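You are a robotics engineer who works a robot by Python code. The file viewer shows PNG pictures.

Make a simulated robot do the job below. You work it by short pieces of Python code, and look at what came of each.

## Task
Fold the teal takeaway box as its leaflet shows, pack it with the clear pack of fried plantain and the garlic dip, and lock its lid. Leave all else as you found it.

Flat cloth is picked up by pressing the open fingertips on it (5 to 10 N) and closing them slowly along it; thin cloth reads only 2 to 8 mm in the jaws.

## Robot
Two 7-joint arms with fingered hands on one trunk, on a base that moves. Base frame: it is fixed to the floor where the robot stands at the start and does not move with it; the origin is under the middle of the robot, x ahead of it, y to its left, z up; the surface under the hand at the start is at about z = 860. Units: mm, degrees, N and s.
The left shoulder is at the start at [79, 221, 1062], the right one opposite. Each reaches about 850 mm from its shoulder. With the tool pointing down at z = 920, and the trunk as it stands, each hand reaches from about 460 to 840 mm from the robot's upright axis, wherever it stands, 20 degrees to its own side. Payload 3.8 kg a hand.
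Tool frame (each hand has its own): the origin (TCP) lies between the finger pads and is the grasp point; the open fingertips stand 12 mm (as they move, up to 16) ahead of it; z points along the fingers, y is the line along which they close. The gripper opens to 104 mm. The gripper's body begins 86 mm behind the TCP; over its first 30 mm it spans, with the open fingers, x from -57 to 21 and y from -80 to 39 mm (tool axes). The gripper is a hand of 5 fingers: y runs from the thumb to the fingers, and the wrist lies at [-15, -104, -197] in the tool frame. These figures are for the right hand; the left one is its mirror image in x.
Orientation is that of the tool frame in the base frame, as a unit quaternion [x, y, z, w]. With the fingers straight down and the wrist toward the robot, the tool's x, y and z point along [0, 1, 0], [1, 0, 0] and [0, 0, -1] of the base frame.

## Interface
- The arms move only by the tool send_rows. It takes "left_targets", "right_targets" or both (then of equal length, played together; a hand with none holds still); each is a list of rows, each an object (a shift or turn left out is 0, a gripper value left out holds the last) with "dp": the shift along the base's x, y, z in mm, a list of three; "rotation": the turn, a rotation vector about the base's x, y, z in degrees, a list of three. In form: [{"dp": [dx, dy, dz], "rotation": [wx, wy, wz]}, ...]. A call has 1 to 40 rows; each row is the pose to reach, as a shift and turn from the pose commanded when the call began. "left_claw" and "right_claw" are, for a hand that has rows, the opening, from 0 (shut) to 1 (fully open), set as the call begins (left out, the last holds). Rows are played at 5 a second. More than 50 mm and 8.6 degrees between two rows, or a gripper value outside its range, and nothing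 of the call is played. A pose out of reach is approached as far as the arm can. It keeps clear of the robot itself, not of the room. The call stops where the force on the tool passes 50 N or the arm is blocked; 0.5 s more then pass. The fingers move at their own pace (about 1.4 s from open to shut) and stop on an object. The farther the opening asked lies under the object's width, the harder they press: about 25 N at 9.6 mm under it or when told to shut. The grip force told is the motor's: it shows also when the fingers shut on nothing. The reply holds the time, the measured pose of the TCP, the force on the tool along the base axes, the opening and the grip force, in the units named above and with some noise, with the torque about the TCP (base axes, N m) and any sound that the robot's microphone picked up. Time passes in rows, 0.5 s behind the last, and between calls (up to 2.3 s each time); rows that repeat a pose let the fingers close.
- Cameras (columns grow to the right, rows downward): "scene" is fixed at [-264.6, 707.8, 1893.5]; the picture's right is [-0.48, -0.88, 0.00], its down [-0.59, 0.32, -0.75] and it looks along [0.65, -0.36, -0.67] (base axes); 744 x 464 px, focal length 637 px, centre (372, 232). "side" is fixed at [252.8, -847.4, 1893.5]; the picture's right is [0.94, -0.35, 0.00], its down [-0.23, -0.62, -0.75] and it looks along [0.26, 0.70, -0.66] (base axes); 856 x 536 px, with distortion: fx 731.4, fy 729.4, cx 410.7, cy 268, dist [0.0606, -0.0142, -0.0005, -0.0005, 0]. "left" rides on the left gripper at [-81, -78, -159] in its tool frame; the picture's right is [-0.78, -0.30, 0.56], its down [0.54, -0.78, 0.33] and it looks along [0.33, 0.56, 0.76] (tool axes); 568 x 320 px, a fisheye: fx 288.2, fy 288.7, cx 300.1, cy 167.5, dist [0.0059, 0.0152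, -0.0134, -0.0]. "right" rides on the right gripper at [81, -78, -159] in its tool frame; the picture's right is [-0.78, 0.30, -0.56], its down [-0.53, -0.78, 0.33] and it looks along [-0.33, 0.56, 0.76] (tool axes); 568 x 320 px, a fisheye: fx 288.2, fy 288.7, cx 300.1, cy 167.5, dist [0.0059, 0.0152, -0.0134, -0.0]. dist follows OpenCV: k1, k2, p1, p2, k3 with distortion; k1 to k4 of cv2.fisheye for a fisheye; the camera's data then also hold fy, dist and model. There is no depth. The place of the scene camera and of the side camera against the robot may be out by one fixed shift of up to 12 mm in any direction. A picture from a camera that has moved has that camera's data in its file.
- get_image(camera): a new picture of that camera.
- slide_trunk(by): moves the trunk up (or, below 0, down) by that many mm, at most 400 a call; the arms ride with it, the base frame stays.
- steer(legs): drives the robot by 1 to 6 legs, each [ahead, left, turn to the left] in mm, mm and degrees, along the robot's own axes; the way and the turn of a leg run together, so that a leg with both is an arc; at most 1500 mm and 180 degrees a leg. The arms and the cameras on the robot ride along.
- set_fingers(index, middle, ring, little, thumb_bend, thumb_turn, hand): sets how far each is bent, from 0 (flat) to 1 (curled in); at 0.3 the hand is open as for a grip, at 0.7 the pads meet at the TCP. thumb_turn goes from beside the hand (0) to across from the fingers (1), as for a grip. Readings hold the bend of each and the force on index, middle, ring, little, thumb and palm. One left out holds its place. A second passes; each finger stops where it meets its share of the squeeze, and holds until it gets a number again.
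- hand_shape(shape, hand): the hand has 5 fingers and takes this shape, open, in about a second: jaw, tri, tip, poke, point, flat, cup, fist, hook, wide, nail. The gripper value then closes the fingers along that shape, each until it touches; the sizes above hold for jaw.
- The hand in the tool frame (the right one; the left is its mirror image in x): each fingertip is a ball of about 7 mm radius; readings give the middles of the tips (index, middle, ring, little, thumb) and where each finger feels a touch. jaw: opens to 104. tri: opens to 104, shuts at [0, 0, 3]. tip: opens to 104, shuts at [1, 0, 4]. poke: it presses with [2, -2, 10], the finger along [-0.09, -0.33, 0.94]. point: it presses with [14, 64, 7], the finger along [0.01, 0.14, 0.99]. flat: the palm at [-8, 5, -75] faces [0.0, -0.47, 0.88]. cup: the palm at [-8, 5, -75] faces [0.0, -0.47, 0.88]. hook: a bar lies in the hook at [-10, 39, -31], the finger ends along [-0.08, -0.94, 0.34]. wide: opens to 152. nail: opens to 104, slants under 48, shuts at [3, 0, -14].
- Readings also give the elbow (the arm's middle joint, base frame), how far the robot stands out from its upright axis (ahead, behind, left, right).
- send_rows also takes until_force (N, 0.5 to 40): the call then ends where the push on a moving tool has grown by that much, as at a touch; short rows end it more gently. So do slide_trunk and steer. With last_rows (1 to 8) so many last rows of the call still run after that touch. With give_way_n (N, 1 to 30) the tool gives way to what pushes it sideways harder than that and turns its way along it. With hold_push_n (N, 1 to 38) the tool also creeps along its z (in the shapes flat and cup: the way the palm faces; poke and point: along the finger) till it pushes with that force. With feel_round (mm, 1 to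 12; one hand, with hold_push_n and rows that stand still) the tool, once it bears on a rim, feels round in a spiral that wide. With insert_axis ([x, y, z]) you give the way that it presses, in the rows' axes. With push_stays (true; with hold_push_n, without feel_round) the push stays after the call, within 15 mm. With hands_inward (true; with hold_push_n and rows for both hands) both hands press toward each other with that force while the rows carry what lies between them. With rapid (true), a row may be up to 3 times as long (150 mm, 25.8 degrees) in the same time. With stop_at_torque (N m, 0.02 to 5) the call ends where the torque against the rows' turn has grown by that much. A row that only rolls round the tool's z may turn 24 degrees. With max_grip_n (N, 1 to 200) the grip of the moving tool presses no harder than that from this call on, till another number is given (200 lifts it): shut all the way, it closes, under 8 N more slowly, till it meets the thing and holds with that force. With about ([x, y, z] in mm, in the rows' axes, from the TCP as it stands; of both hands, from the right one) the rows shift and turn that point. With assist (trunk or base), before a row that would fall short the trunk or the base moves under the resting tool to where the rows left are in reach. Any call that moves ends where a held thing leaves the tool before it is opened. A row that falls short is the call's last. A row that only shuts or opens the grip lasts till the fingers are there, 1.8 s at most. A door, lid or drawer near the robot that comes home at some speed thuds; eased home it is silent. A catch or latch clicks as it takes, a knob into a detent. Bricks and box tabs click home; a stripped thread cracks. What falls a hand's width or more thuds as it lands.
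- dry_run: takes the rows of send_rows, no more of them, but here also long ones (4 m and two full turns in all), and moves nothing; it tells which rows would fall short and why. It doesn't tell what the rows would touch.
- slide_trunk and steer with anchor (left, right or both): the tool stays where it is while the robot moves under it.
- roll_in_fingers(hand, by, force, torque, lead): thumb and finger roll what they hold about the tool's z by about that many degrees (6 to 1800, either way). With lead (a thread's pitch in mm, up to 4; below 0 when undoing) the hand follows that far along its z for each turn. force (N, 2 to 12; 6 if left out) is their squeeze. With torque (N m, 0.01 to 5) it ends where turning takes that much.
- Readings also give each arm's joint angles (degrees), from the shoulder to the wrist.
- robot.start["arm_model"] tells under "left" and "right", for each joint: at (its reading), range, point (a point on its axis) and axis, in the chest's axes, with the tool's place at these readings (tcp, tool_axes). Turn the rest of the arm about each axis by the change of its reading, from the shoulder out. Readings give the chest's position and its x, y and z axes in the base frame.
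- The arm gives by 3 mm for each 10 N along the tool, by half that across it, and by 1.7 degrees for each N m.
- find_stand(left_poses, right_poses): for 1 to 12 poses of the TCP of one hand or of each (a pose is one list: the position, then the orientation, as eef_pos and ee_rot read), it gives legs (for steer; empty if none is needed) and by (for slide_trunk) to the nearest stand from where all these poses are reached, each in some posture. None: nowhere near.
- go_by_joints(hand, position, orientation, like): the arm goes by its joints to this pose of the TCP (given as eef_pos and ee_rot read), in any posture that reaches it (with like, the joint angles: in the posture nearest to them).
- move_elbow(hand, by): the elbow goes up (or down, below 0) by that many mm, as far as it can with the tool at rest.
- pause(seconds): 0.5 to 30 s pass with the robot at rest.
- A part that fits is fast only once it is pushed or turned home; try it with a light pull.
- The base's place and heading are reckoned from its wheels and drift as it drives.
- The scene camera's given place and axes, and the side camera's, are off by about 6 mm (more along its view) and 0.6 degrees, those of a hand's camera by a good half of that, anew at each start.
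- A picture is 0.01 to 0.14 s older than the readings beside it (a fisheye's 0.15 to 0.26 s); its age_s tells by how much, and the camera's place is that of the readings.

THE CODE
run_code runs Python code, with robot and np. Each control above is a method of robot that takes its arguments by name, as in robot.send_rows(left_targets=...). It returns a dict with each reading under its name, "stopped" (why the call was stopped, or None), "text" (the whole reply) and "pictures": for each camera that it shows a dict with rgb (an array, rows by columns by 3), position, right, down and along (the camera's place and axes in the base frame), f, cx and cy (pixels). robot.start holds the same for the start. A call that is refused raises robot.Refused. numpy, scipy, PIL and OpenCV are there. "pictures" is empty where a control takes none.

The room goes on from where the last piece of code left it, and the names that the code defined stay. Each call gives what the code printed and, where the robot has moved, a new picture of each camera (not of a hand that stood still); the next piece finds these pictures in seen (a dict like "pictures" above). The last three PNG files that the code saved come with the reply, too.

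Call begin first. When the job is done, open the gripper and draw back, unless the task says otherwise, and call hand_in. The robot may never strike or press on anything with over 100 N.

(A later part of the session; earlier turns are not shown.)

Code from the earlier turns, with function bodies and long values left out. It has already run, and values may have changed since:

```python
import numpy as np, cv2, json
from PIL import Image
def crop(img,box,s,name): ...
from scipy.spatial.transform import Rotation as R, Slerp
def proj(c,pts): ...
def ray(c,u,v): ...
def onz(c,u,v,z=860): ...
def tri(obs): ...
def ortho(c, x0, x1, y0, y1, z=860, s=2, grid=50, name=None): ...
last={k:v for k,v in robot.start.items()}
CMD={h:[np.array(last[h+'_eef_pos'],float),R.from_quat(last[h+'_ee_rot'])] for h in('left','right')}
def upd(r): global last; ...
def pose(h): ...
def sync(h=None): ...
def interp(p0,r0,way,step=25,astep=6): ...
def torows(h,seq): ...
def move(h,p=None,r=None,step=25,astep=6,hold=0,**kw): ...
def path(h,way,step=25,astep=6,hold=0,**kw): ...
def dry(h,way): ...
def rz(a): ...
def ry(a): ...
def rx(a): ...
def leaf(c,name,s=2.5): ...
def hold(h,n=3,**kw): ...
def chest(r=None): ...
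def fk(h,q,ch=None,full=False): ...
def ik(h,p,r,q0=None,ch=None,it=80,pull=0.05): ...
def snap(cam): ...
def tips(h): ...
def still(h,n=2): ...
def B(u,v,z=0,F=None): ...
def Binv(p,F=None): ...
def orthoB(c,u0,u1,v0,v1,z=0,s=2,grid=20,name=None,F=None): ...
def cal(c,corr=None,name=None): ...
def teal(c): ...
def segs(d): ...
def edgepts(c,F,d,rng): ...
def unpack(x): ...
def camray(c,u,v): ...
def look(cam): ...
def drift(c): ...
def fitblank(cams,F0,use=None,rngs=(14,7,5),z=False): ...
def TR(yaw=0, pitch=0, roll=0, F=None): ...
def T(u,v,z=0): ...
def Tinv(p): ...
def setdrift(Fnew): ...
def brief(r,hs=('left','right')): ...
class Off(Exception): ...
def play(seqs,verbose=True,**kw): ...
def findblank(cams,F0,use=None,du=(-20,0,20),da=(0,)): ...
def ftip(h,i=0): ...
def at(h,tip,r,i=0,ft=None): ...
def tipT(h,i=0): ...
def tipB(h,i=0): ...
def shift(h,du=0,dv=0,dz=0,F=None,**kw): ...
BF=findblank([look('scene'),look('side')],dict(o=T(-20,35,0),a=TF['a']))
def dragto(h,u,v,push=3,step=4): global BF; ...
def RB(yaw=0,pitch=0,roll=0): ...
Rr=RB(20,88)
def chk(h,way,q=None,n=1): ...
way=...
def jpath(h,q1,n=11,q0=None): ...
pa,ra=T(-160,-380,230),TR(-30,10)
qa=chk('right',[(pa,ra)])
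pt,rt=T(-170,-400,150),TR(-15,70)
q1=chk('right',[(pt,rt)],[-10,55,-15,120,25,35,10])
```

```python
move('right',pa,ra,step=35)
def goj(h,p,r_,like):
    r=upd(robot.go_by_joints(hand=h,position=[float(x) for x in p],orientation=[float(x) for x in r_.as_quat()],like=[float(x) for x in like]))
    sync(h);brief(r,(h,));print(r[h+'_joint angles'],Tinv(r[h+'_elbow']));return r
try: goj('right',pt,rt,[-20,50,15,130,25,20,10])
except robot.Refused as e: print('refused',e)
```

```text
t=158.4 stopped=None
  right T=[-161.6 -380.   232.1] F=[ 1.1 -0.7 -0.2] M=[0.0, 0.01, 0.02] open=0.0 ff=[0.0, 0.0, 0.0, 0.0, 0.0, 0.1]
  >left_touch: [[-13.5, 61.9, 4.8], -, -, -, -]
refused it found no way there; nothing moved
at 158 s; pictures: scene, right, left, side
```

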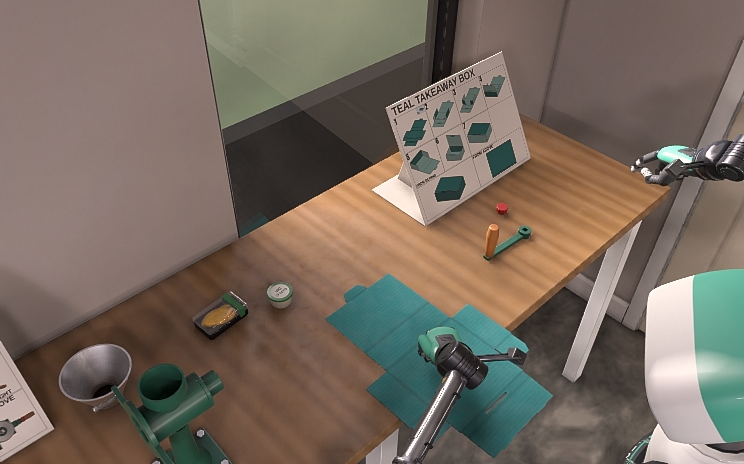

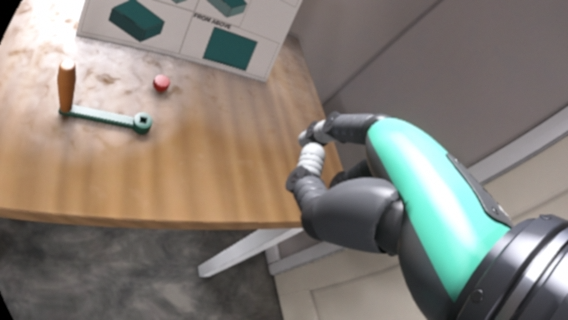

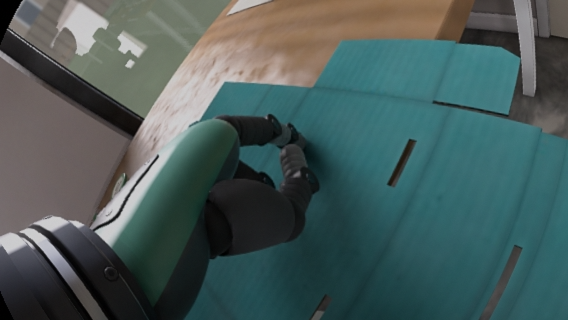

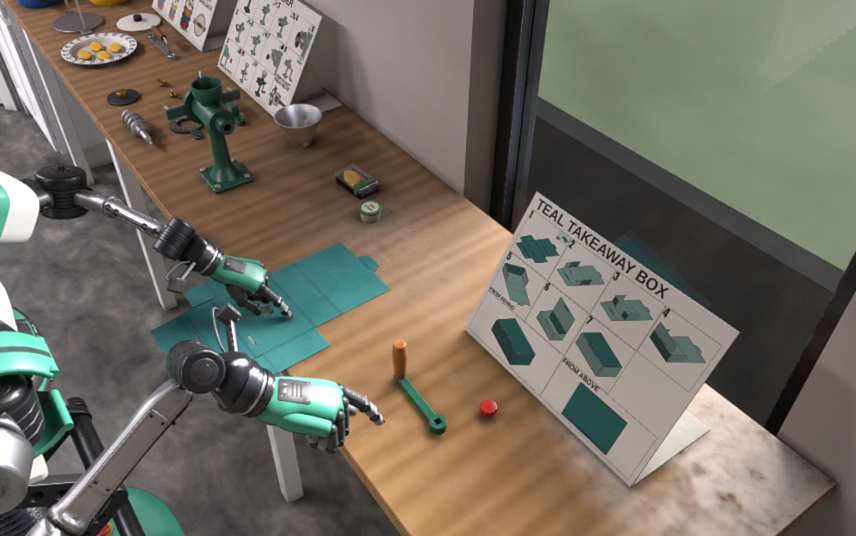

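```python
q0=np.array(last['right_joint angles']);print(q0)
qs1=np.array([70,105,-45,110,-96,5,-135.]);qs2=np.array([70,105,-45,110,25,5,15.]);qs3=np.array([0,60,0,125,25,20,10.])
jpath('right',qs1,5);print();jpath('right',qs2,7,qs1);print();jpath('right',qs3,6,qs2)
```

```text
[  93.9  112.2  -54.1  123.4 -103.2   77.9 -137.3]
0.0 tcp [-162.7 -380.2  230.8] tip [-102.  -399.5  242.1] cam [-213.4 -257.5  373.2] wrist [-289.7 -324.2  406.2] elbow [-584.6 -380.2  270.8]
0.2 tcp [-102.1 -358.8  253.2] tip [ -43.1 -370.9  276.7] cam [-199.2 -255.5  386.6] wrist [-270.3 -334.   398.6] elbow [-573.1 -382.6  278.6]
0.5 tcp [ -53.5 -336.3  283.8] tip [  -0.  -343.5  319.4] cam [-190.1 -257.   397.7] wrist [-251.1 -343.9  388.3] elbow [-560.9 -384.7  284.3]
0.8 tcp [ -18.9 -317.2  320.7] tip [  25.7 -322.5  367.1] cam [-185.9 -262.8  404.8] wrist [-232.7 -354.   375.4] elbow [-548.4 -386.6  287.8]
1.0 tcp [   0.5 -305.4  360.5] tip [  33.6 -311.6  415.7] cam [-185.9 -273.1  406.4] wrist [-215.2 -364.4  359.9] elbow [-536.  -388.2  289.2]

0.0 tcp [   0.5 -305.4  360.5] tip [  33.6 -311.6  415.7] cam [-185.9 -273.1  406.4] wrist [-215.2 -364.4  359.9] elbow [-536.  -388.2  289.2]
0.2 tcp [  -5.9 -290.5  387.2] tip [  35.5 -327.8  420. ] cam [-184.8 -326.8  454.9] wrist [-215.2 -364.4  359.9] elbow [-536.  -388.2  289.2]
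0.3 tcp [  -8.7 -297.9  414.5] tip [  39.5 -340.5  408.5] cam [-171.8 -397.7  451.4] wrist [-215.2 -364.4  359.9] elbow [-536.  -388.2  289.2]
0.5 tcp [  -6.4 -320.2  426.9] tip [  42.3 -338.7  388.7] cam [-154.5 -443.3  398.1] wrist [-215.3 -364.4  359.9] elbow [-536.  -388.2  289.2]
0.7 tcp [  -0.7 -341.5  418.9] tip [  41.1 -320.5  374.2] cam [-143.7 -436.2  326.7] wrist [-215.3 -364.4  359.9] elbow [-536.  -388.2  289.2]
0.8 tcp [   4.6 -347.3  397.6] tip [  35.1 -294.6  376.1] cam [-146.8 -380.4  279.6] wrist [-215.3 -364.4  359.9] elbow [-536.  -388.2  289.2]
1.0 tcp [   5.5 -333.5  378.5] tip [  26.6 -275.2  396.8] cam [-163.5 -308.8  285. ] wrist [-215.3 -364.4  359.9] elbow [-536.  -388.2  289.2]

0.0 tcp [   5.5 -333.5  378.5] tip [  26.6 -275.2  396.8] cam [-163.5 -308.8  285. ] wrist [-215.3 -364.4  359.9] elbow [-536.  -388.2  289.2]
0.2 tcp [  32.5 -229.3  317.3] tip [  40.7 -168.3  337.1] cam [-144.5 -242.4  237.1] wrist [-175.6 -311.2  312.5] elbow [-491.7 -392.9  269.2]
0.4 tcp [  29.9 -145.8  263.5] tip [ 27.5 -86.6 289.2] cam [-146.3 -186.1  190.9] wrist [-158.3 -266.7  259.9] elbow [-461.8 -391.5  232. ]
0.6 tcp [ 10.5 -89.7 223.7] tip [  1.6 -35.8 258.1] cam [-162.4 -143.8  152.2] wrist [-159.6 -234.3  208.8] elbow [-451.7 -384.3  184.7]
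0.8 tcp [-14.3 -64.  196.2] tip [-25.3 -17.2 239.5] cam [-186.1 -117.6  121.8] wrist [-175.1 -215.8  162.2] elbow [-464.  -371.6  135.7]
1.0 tcp [-39.1 -67.3 174.2] tip [-48.4 -28.3 224.8] cam [-213.5 -107.7   97.5] wrist [-201.9 -211.2  120.9] elbow [-497.6 -353.6   94. ]
at 158 s; pictures: none, as the robot has not moved
```

```python
def goq(h,q):
    p,Rt=fk(h,q);return goj(h,p,R.from_matrix(Rt),q)
qs3=np.array([-15,62,15,125,25,20,10.])
for q in (qs1,(qs1+qs2)/2,qs2,qs3):
    goq('right',q)
```

```text
t=160.8 stopped=None
  right T=[   0.5 -304.7  363. ] F=[-0.9  0.5  0.1] M=[0.04, 0.01, -0.03] open=0.0 ff=[0.0, 0.1, 0.0, 0.0, 0.0, 0.0]
  >left_touch: [[-13.7, 61.7, 4.4], -, -, -, -]
[39.5, 122.7, -28.8, 110.3, -83.8, -13.4, -131.4] [-543.5 -354.5  382.4]
t=164.2 stopped=None
  right T=[  -4.8 -321.2  423.2] F=[0.  0.5 0.4] M=[-0.01, 0.03, -0.02] open=0.0 ff=[0.0, 0.0, 0.0, 0.0, 0.0, 0.0]
  >left_touch: [[-13.3, 61.5, 5.8], -, -, -, -]
[51.6, 112.9, -33.3, 110.0, -121.9, -7.7, 33.3] [-542.4 -375.4  332.3]
t=167.6 stopped=None
  right T=[   5.9 -334.6  375.6] F=[ 0.2 -0.4 -1.1] M=[0.01, 0.02, 0.03] open=0.0 ff=[0.0, 0.0, 0.0, 0.0, 0.0, 0.0]
  >left_touch: [[-13.9, 62.0, 4.3], -, -, -, -]
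[70.9, 105.1, -45.8, 110.0, 23.0, 5.4, 16.9] [-535.5 -388.2  288.9]
t=170.8 stopped=None
  right T=[ -39.9 -122.8  156.5] F=[ 0.1 -0.1  0.9] M=[-0.03, -0.01, 0.01] open=0.0 ff=[0.0, 0.0, 0.1, 0.0, 0.1, 0.0]
  >left_touch: [[-14.4, 62.1, 5.5], -, -, -, -]
[-15.3, 61.9, 15.0, 125.0, 24.8, 20.3, 10.2] [-529.6 -361.4  108.9]
at 171 s; pictures: scene, right, side
```

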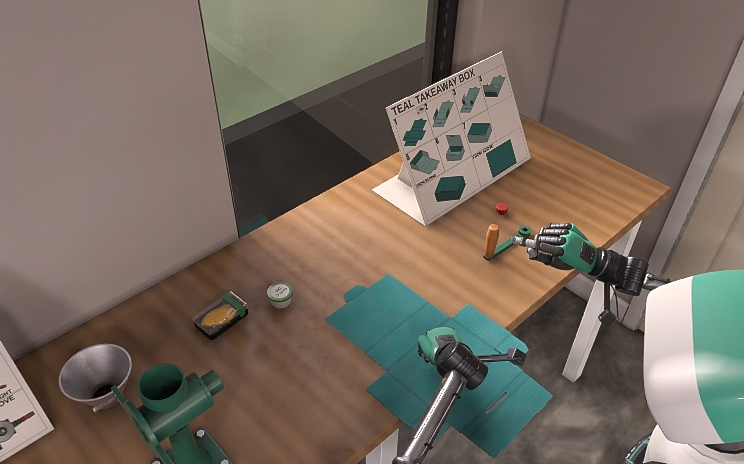

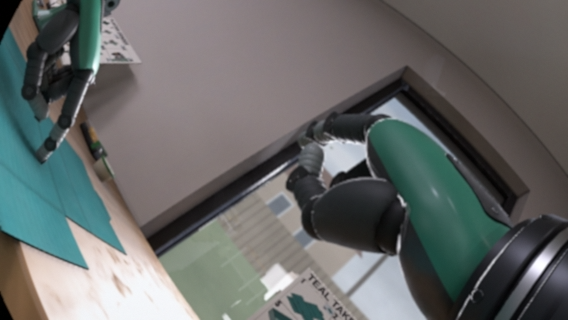

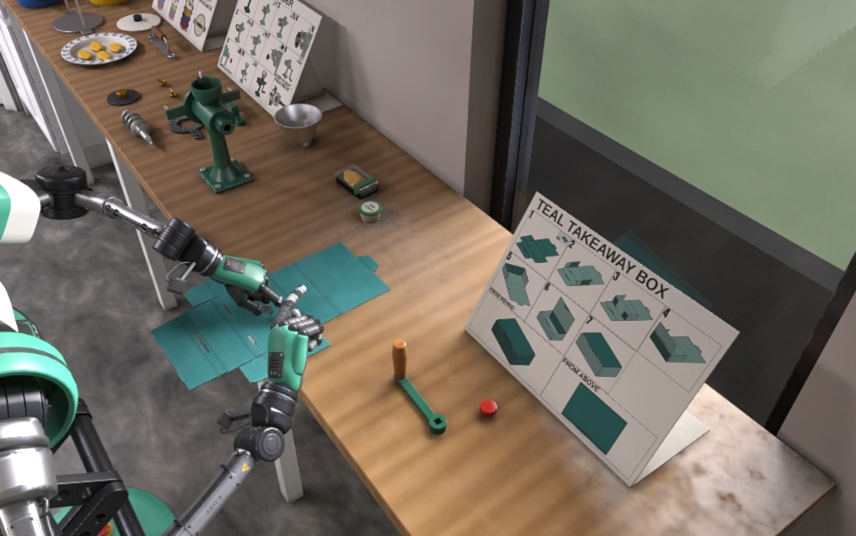

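```python
MCP=np.array([[8,27,-77],[-11,29,-76],[-29,26,-78],[-46,19,-85.]])
def chain(pts,rs,n=4):
    out=[]
    for i in range(len(pts)-1):
        for t in np.linspace(0,1,n,endpoint=False):
            out.append([*(np.array(pts[i])*(1-t)+np.array(pts[i+1])*t),rs[i]*(1-t)+rs[i+1]*t])
    out.append([*pts[-1],rs[-1]]);return out
def fingerjoints(m,tip,L=(43,24,20),k=0.8):
    # planar 3-link, distal bend = k * middle bend
    d=tip-m;D=np.linalg.norm(d);best=None
    for b in np.linspace(0,2.0,81):
        an=np.array([0,b,b*(1+k)]);e=(np.array(L)*np.exp(1j*an)).sum()
        if best is None or abs(abs(e)-D)<best[0]:best=(abs(abs(e)-D),an,e)
    _,an,e=best;e1=d/D;e2=np.cross([1,0,0],e1);e2/=np.linalg.norm(e2)
    z=np.cumsum(np.array(L)*np.exp(1j*an))*D/e
    return [m]+[m+e1*w.real+e2*w.imag for w in z]
def handspheres(h,ft=None):
    sg=np.array([1 if h=='right' else -1,1,1]);ft=np.array(ft if ft is not None else last[h+'_fingertips'],float)*sg
    S=[];lab=[]
    def add(l,n): S.extend(l);lab.extend([n]*len(l))
    for i,n in enumerate(('index','middle','ring','little')):
        add(chain(fingerjoints(MCP[i],ft[i]),[11,9.5,8.5,7]),n)
        add(chain([MCP[i],[MCP[i][0]*0.7-4,-50,-122]],[12,17],6),'palm')
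    tb=np.array([2,-42,-100.]);t=ft[4];d=t-tb;D=np.linalg.norm(d);L=(52,32,24);best=None
    for b in np.linspace(0,1.6,65):
        an=np.array([0,b,2*b]);e=(np.array(L)*np.exp(1j*an)).sum()
        if best is None or abs(abs(e)-D)<best[0]:best=(abs(abs(e)-D),an,e)
    _,an,e=best;e1=d/D;e2=-np.cross([1,0,0],e1);e2/=np.linalg.norm(e2)
    z=np.cumsum(np.array(L)*np.exp(1j*an))*D/e
    add(chain([tb]+[tb+e1*w.real+e2*w.imag for w in z],[20,14,10,7.5]),'thumb')
    add(chain([[-15,-62,-141],[-15,-104,-197]],[33,36]),'wrist')
    add(chain([[-40,-104,-197],[10,-104,-197]],[34,34],2),'wrist')
    add(chain([[15,-95,-185],[70,-88,-172]],[7,7])+[[86,-86,-170,22]],'cam')
    S=np.array(S);S[:,:3]*=sg;return S,np.array(lab)
def worldspheres(h,p=None,r=None,ft=None):
    if p is None:p,r=pose(h)
    S,lab=handspheres(h,ft);S=S.copy();S[:,:3]=r.apply(S[:,:3])+p;return S,lab
def overlay(c,box,s,name=None,hands=(),lines=(),pts=()):
    im=np.array(Image.fromarray(c['rgb']).crop(box).resize((int((box[2]-box[0])*s),int((box[3]-box[1])*s)),Image.LANCZOS))
    def px(p): return (proj(c,p)+0.5-np.array(box[:2]))*s-0.5
    for h in hands:
        S,_=worldspheres(h);uv=px(S[:,:3])
        for (u,v),sp in zip(uv,S):
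            if abs(u)<5000: cv2.circle(im,(int(u),int(v)),int(sp[3]*c['f']*s/np.linalg.norm(sp[:3]-c['position'])),(255,255,0),1)
    for ln in lines:
        ln=np.array(ln);q=np.concatenate([np.linspace(ln[i],ln[i+1],8) for i in range(len(ln)-1)]);uv=px(q)
        for a,b in zip(uv[:-1],uv[1:]):
            if np.abs(np.r_[a,b]).max()<5000: cv2.line(im,tuple((a*16).astype(int)),tuple((b*16).astype(int)),(255,60,60),1,cv2.LINE_AA,4)
    for p in pts:
        u,v=px(p)[0];cv2.drawMarker(im,(int(u),int(v)),(255,255,0),cv2.MARKER_CROSS,9,1)
    if name: Image.fromarray(im).save(name)
    return im
overlay(look('side'),(150,200,360,470),4,'a.png',hands=('left','right'))
overlay(look('right'),(0,0,568,320),2.4,'b.png',hands=('left','right'));
```

```text
at 171 s; pictures: a.png, b.png
```

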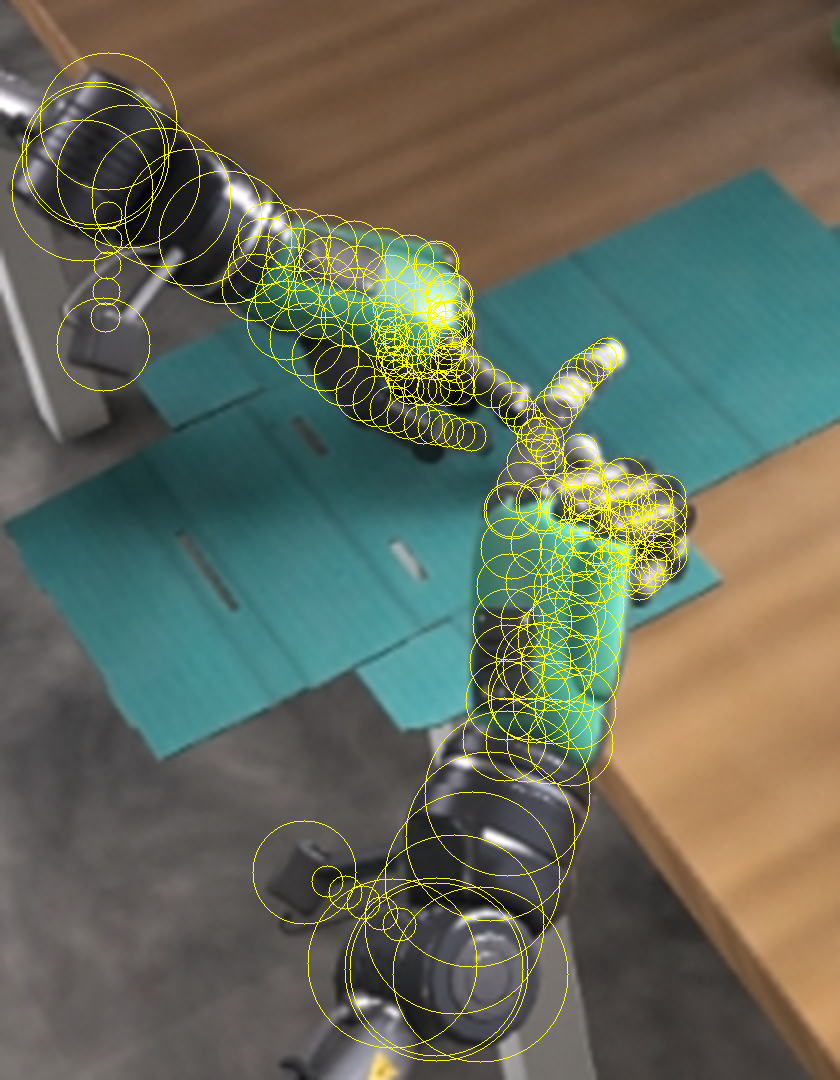

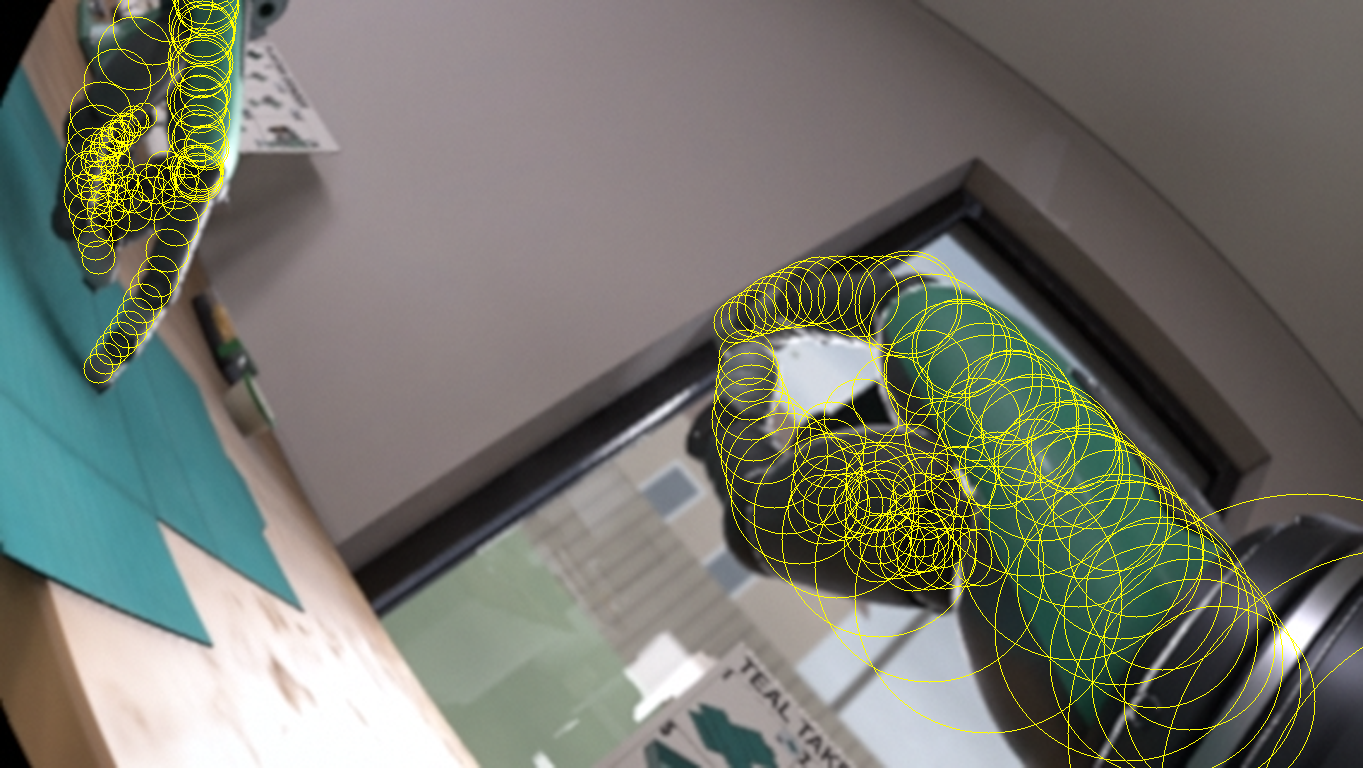

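```python
import inspect
_hs=handspheres
def handspheres(h,ft=None):
    S,lab=_hs(h,ft)
    i=np.where(lab=='thumb')[0];S=S.copy()
    S[i[6:10],3]+=np.array([2,4,7,3])   # knuckle stands out more
    return S,lab
ST=dict(L=0,R=0,eL=0,eR=0,F=0,top=0,inn=0,back=0,lid=0,tg=0)
HW=96.;FD=130.;FH=56.;TW=17.5;IH=54.5;BH=58.5;LD=121.5;TG=24.
def panels(st):
    Pn={};d=np.radians
    def rect(o,a,b): o=np.array(o,float);return (o,np.array(a,float),np.array(b,float))
    Pn['floor']=rect((0,-HW,0),(FD,0,0),(0,2*HW,0))
    for s,k in((1,'L'),(-1,'R')):
        th=d(st[k]);w=np.array([0,s*np.cos(th),np.sin(th)]);n=np.array([0,-s*np.sin(th),np.cos(th)])
        o=np.array([14.5,s*HW,0]);Pn[k]=rect(o,(113,0,0),w*58)
        e=d(st['e'+k]);Pn['e'+k]=rect(o+w*3,50*(np.array([-np.cos(e),0,0])+n*np.sin(e)),w*53)
    o=np.array([0,0,0.]);a=0
    for k,l,hw in(('F',FH,HW),('top',TW,93.5),('inn',IH,92)):
        a+=d(st[k]);w=np.array([-np.cos(a),0,np.sin(a)])*l;Pn[k]=rect(o-[0,hw,0],w,(0,2*hw,0));o=o+w
    o=np.array([FD,0,0.]);a=0
    for k,l,hw in(('back',BH,HW),('lid',LD,HW),('tg',TG,27)):
        a+=d(st[k]);w=np.array([np.cos(a),0,np.sin(a)])*l;Pn[k]=rect(o-[0,hw,0],w,(0,2*hw,0));o=o+w
    return Pn
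def wire(st=None,F=None,only=None):
    F=F or BF
    return [[B(*q,F) for q in(o,o+a,o+a+b,o+b,o)] for k,(o,a,b) in panels(st or ST).items() if only is None or k in only]
def clear(h,p,r,st=None,ft=None,thr=12,other=True):
    S,lab=worldspheres(h,p,r,ft);C=Binv(S[:,:3]);out=[]
    def rep(name,dist):
        j=np.argmin(dist)
        if dist[j]<thr: out.append('%s:%s%d %.0f'%(name,lab[j],j-np.where(lab==lab[j])[0][0],dist[j]))
    for k,(o,a,b) in panels(st or ST).items():
        s=np.clip((C-o)@a/(a@a),0,1);t=np.clip((C-o)@b/(b@b),0,1)
        rep(k,np.linalg.norm(C-o-s[:,None]*a-t[:,None]*b,axis=1)-S[:,3])
    Ct=Tinv(S[:,:3])
    rep('TABLE',np.hypot(np.maximum(0,-81-Ct[:,0]),np.maximum(0,np.maximum(Ct[:,2]+2,-45-Ct[:,2])))-S[:,3])
    rep('CRANK',np.hypot(np.hypot(Ct[:,0]-77,Ct[:,1]+192),np.maximum(0,Ct[:,2]-100))-S[:,3]-13-15)
    if other:
        O=other if isinstance(other,np.ndarray) else worldspheres('left' if h=='right' else 'right')[0]
        rep('HAND',(np.linalg.norm(S[:,None,:3]-O[None,:,:3],axis=2)-O[None,:,3]).min(1)-S[:,3]-10)
    return out
def walltip(s,th,u=18,r=42,d=8.5):
    t=np.radians(th);return B(u,s*(HW+r*np.cos(t)+d*np.sin(t)),r*np.sin(t)-d*np.cos(t)-0.5)
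Rr=RB(22,88)
for th in(-20,0,20,40,60,75,90):
    p,r_=at('right',walltip(-1,th),Rr);print(th,clear('right',p,r_,{**ST,'R':max(th,0)}))
way=[at('right',B(0,-230,140),RB(22,80)),at('right',B(-5,-220,60),Rr),at('right',B(-5,-210,-28),Rr),at('right',B(0,-140,-28),Rr)]
for p,r_ in interp(*CMD['right'],way,40,15): print(Binv(p),clear('right',p,r_,thr=20))
dry('right',way+[at('right',walltip(-1,th),Rr) for th in(-20,20,60,80)]);
```

```text
-20 ['TABLE:index12 8']
0 ['R:index12 2', 'eR:index11 2', 'TABLE:index12 8']
20 ['R:index12 2', 'eR:index12 3', 'TABLE:index12 10']
40 ['R:index12 2', 'eR:index12 3']
60 ['R:index12 2', 'eR:index12 2']
75 ['R:index12 2', 'eR:index12 2']
90 ['R:index12 2', 'eR:index12 2', 'F:thumb8 8']
[  46.1 -234.2  130.3] []
[  20.5 -240.4  104. ] []
[  -5.1 -246.6   77.8] []
[  -4.1 -242.2   50.8] []
[  -3.  -237.8   23.8] []
[  -2.  -233.3   -3.2] []
[  -2.  -230.   -32.5] []
[  -2.  -226.7  -61.8] []
[  -2.  -223.3  -91.2] []
[   0.5 -188.3  -91.2] []
[   3.  -153.3  -91.2] []
every row is in reach
right fingertips at the last pose, as now bent (base frame): [[323.0, 90.0, 899.0], [290.0, 34.0, 831.0], [296.0, 19.0, 830.0], [301.0, 8.0, 829.0], [299.0, 76.0, 868.0]]
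at 171 s; pictures: scene, side
```

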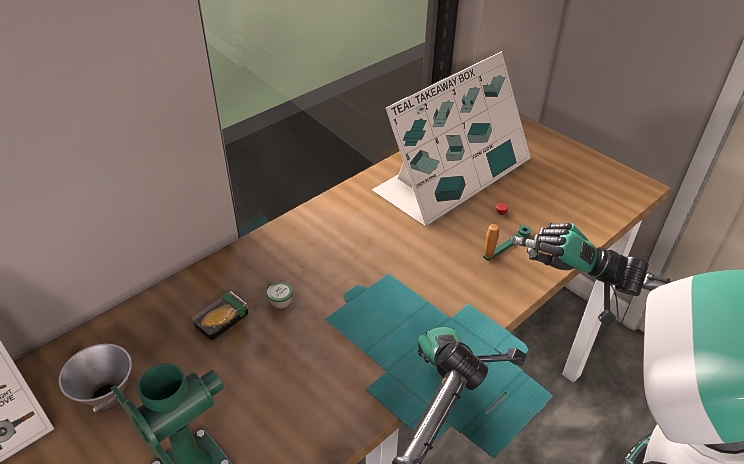

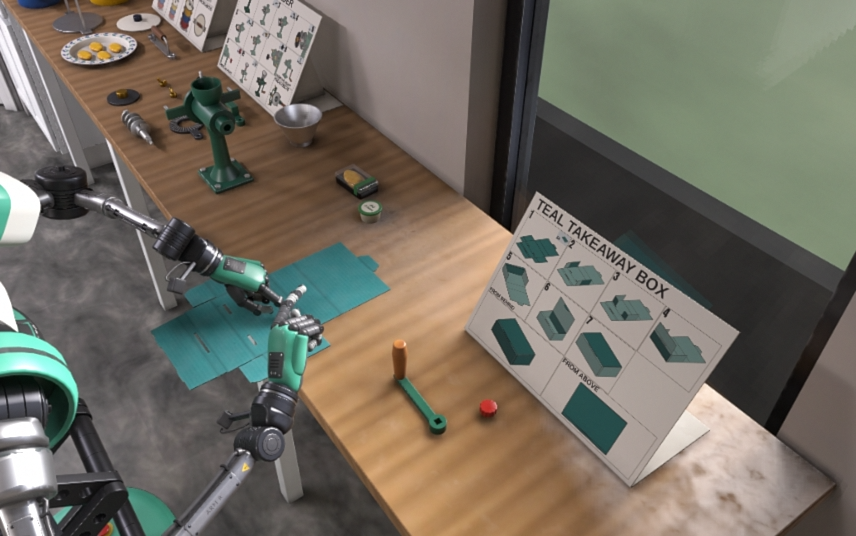

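```python
path('right',way,step=30,hold=1)
r=move('right',*at('right',walltip(-1,-20),Rr),step=4,until_force=3)
r=hold('left',5,hold_push_n=8,push_stays=True)
print(tipB('right'),tipB('left'),last['right_joint angles'])
overlay(look('side'),(150,260,400,470),4,'a.png',lines=wire())
overlay(look('right'),(0,0,568,320),2.4,'b.png',lines=wire()+[[T(-81,-300,-2),T(-81,300,-2)]]);
```

```text
t=174.2 stopped=None
  right T=[-111.7  -49.5  -92. ] F=[-0.   0.3  0. ] M=[-0.01, -0.03, -0.01] open=0.0 ff=[0.1, 0.0, 0.0, 0.1, 0.0, 0.0]
  >left_touch: [[-13.7, 61.7, 5.2], -, -, -, -]
t=175.9 stopped=None
  right T=[-92.2 -42.7 -88.3] F=[ 0.4  0.8 -0.6] M=[-0.01, 0.01, 0.01] open=0.0 ff=[0.0, 0.1, 0.2, 0.1, 0.0, 0.0]
  >left_touch: [[-13.8, 61.6, 5.2], -, -, -, -]
t=177.2 stopped=None
  left T=[-58.7 112.8  -3.8] F=[-0.4  1.1  6.8] M=[-0.25, -0.34, 0.03] open=0.0 ff=[6.7, 0.0, 0.1, 0.1, 0.1, 0.1]
  >left_mean force: [-0.92, 1.21, 7.38]
  >left_still pressing with: 8
  >left_touch: [[-14.2, 62.3, 5.5], -, -, -, -]
  >right_mean force: [0.13, 0.02, -0.16]
[  18.6 -132.8  -25.1] [101.8 -40.5   4.6] [-5.9, 24.3, -17.8, 89.0, 12.7, 59.6, 6.2]
at 177 s; pictures: scene, right, side, a.png, b.png
```

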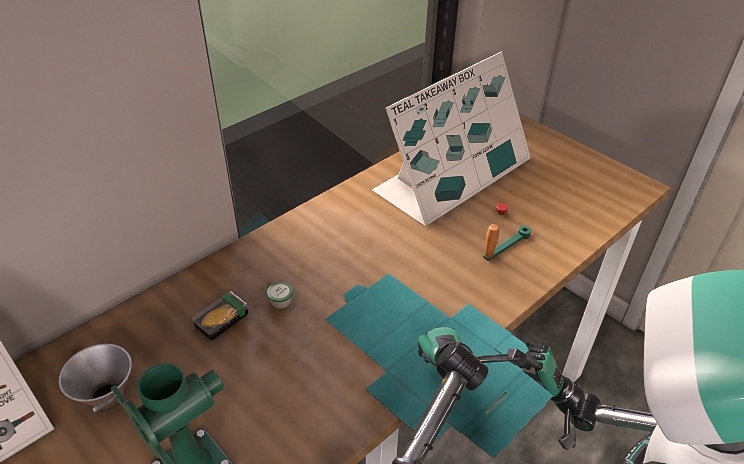

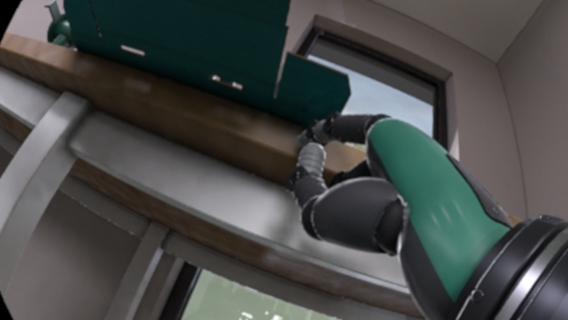

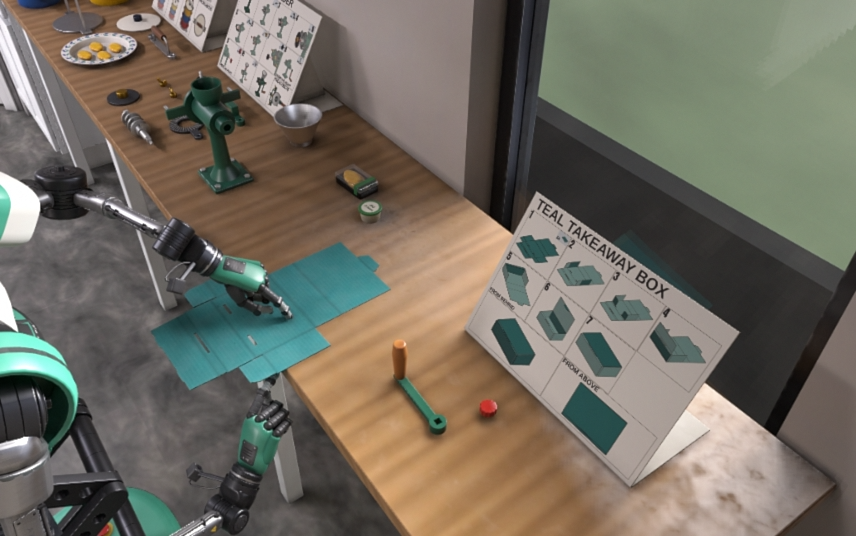

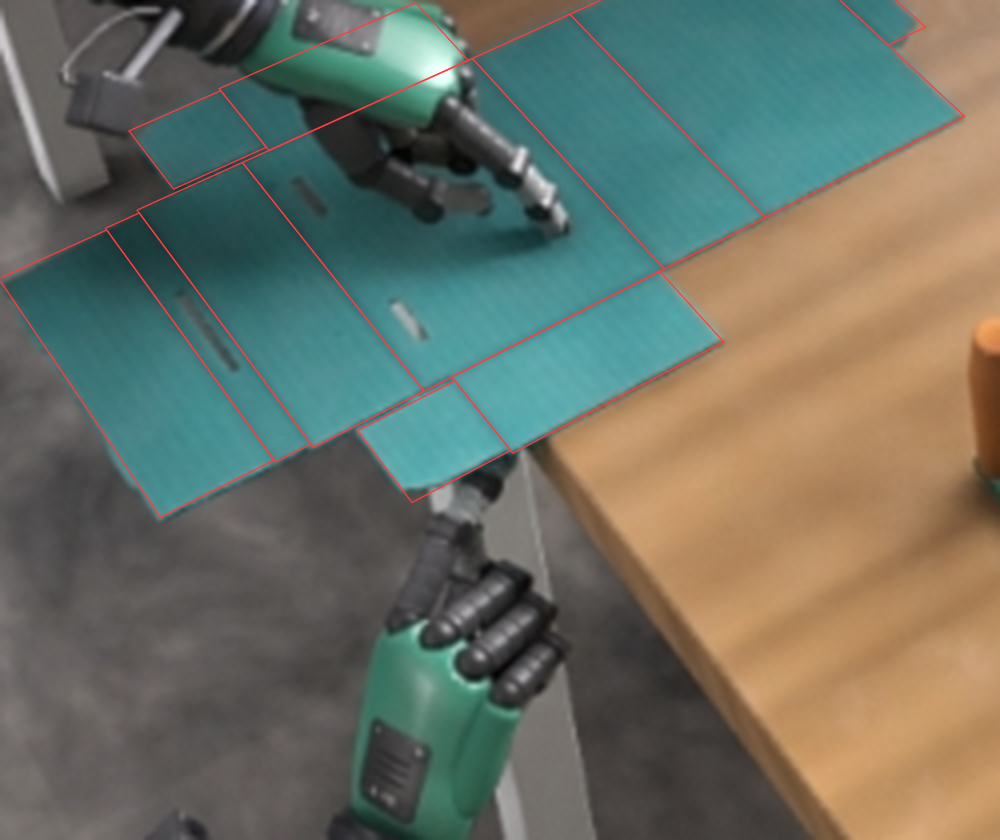

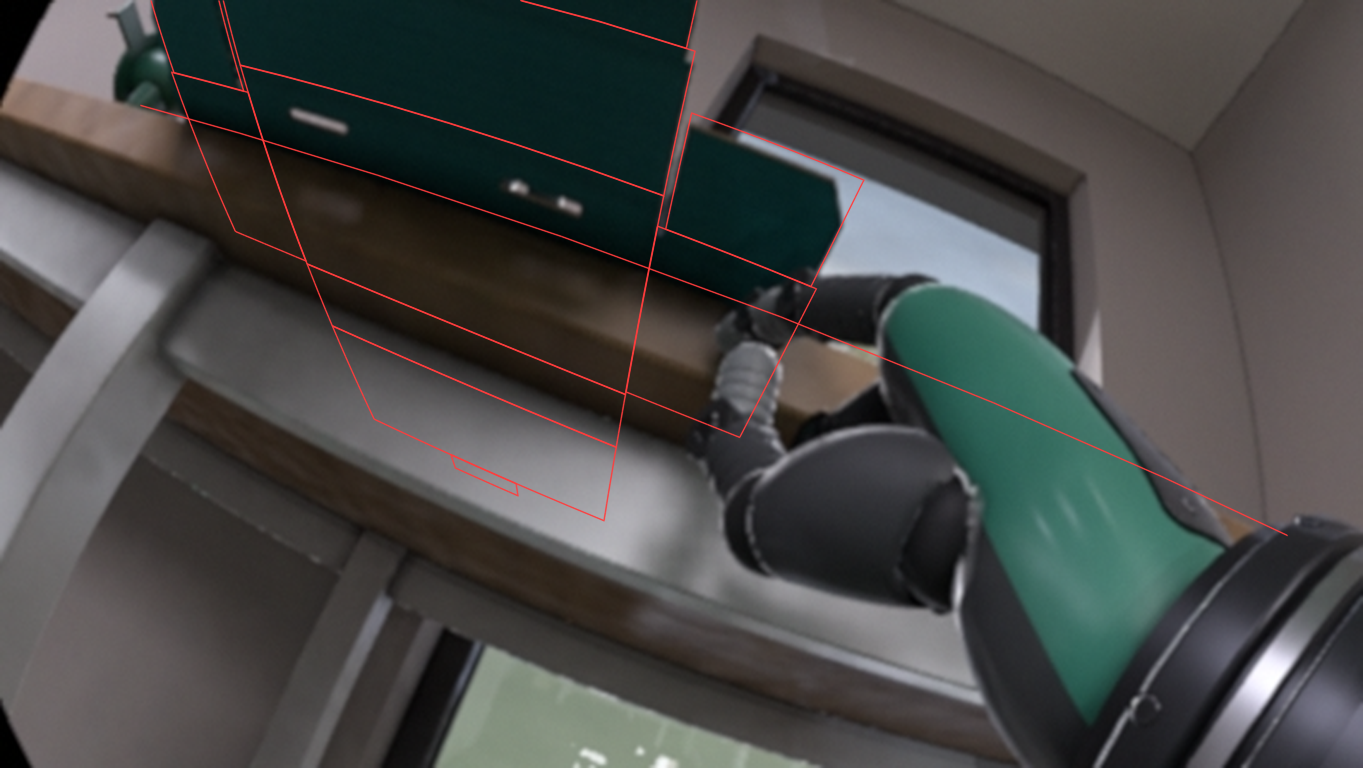

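```python
FR=ftip('right').copy()
for a,b in((-20,5),(5,20),(20,35)):
    r=play({'right':[at('right',walltip(-1,th),Rr,ft=FR) for th in np.linspace(a,b,7)[1:]]+[at('right',walltip(-1,b),Rr,ft=FR)]*2})
    print(last['left_finger forces'],tipB('right'))
overlay(look('side'),(150,260,400,470),4,'a.png',lines=wire({**ST,'R':35}));
```

```text
t=179.1 stopped=None
  right T=[-93.1 -48.  -70.3] F=[ 0.3 -0.1  0.4] M=[0.02, 0.0, 0.01] open=0.0 ff=[0.1, 0.1, 0.1, 0.1, 0.1, 0.0]
  >left_mean force: [-0.79, 1.74, 8.33]
  >left_still pressing with: 8
  >left_touch: [[-14.2, 62.3, 5.2], -, -, -, -]
  >right_mean force: [0.11, -0.08, 0.04]
[7.8, 0.0, 0.0, 0.1, 0.0, 0.0] [  17.2 -138.2   -9. ]
t=181.0 stopped=None
  right T=[-93.8 -48.6 -60.3] F=[ 0.9 -0.5 -1.4] M=[-0.03, 0.03, -0.04] open=95.9 ff=[1.6, 0.1, 0.0, 0.1, 0.0, 0.0]
  >left_mean force: [-0.71, 0.84, 7.6]
  >left_still pressing with: 8
  >left_touch: [[-12.8, 61.7, 4.3], -, -, -, -]
  >right_mean force: [0.39, 0.19, -1.42]
  >right_touch: [[18.8, 68.2, -1.3], -, -, -, -]
[7.8, 0.0, 0.1, 0.0, 0.0, 0.0] [  16.6 -138.8    1. ]
t=183.0 stopped=None
  right T=[-93.4 -45.3 -48.2] F=[-0.2  0.4 -2.2] M=[-0.03, -0.01, 0.0] open=0.1 ff=[2.0, 0.1, 0.1, 0.0, 0.1, 0.0]
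  >left_mean force: [-0.84, 1.43, 7.64]
  >left_still pressing with: 8
  >left_touch: [[-13.7, 61.5, 4.8], -, -, -, -]
  >right_mean force: [-0.53, -0.72, -1.87]
  >right_touch: [[19.7, 68.5, 5.3], -, -, -, -]
[8.1, 0.0, 0.0, 0.0, 0.1, 0.0] [  17.3 -134.5   14.7]
at 183 s; pictures: scene, right, side, a.png
```

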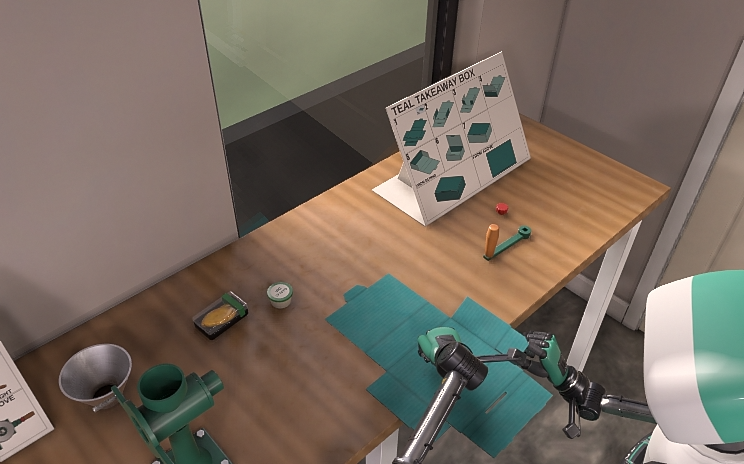

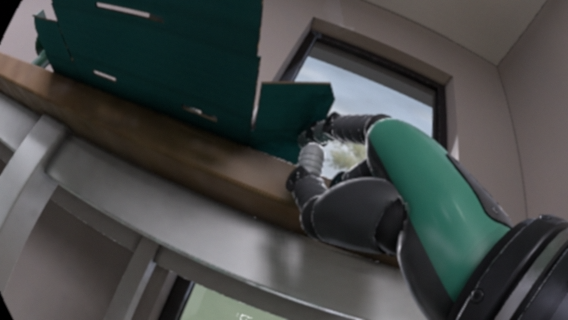

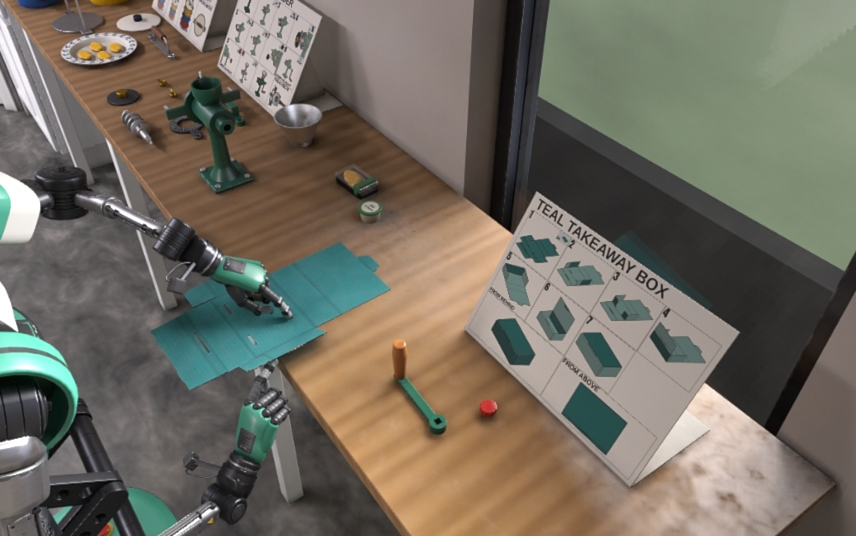

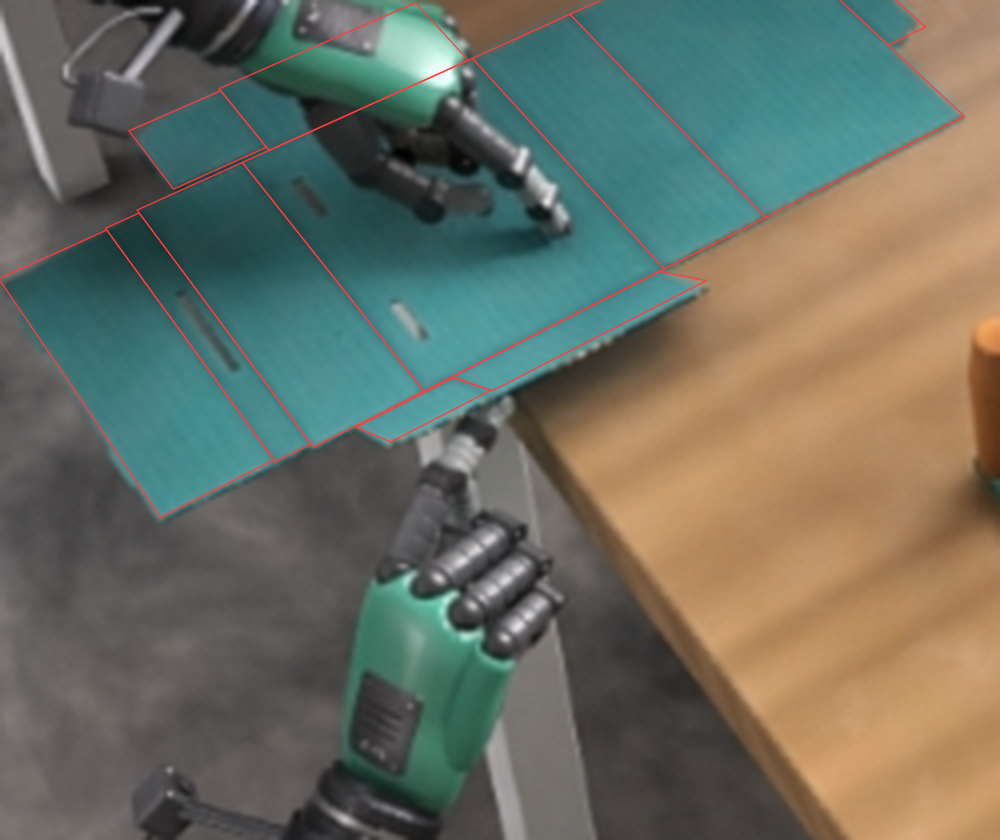

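```python
r=hold('left',5,hold_push_n=13,push_stays=True,verbose=False)
r=play({'right':[at('right',walltip(-1,th,u=18+(th-35)*0.5),Rr,ft=FR) for th in np.linspace(35,68,9)[1:]]+[at('right',walltip(-1,68,u=34.5),Rr,ft=FR)]*2})
print(tipB('right'))
r=path('right',[at('right',B(25,-165,40),Rr,ft=FR),at('right',B(10,-200,90),RB(22,75),ft=FR)],step=12,hold=2)
cs=[look('scene'),look('side'),look('right')]
overlay(cs[1],(150,260,400,470),4,'a.png',lines=wire({**ST,'R':45}))
overlay(cs[0],(320,260,570,464),4,'b.png',lines=wire({**ST,'R':45}))
overlay(cs[2],(0,0,568,320),2.4,'c.png',lines=wire({**ST,'R':45}));
```

```text
t=186.8 stopped=None
  right T=[-77.4 -28.5 -29.5] F=[-0.8 -1.9  0.1] M=[0.07, 0.01, -0.01] open=96.1 ff=[1.5, 0.0, 0.0, 0.0, 0.0, 0.0]
  >left_mean force: [-2.0, 2.07, 11.74]
  >left_still pressing with: 13
  >left_touch: [[-14.4, 62.7, 4.4], -, -, -, -]
  >right_mean force: [-0.09, -1.88, -0.45]
  >right_touch: [[19.4, 68.1, 4.7], -, -, -, -]
[  33.5 -118.9   33.4]
t=190.4 stopped=None
  right T=[-111.1 -115.5   26.2] F=[-0.1 -0.8 -0.1] M=[0.0, 0.0, 0.01] open=96.1 ff=[0.1, 0.0, 0.0, 0.0, 0.1, 0.0]
  >left_mean force: [-2.48, 2.03, 12.42]
  >left_still pressing with: 13
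  >left_touch: [[-14.1, 63.9, 3.7], -, -, -, -]
  >right_mean force: [0.09, 0.06, 0.03]
at 190 s; pictures: scene, right, left, side, a.png, b.png, c.png
```

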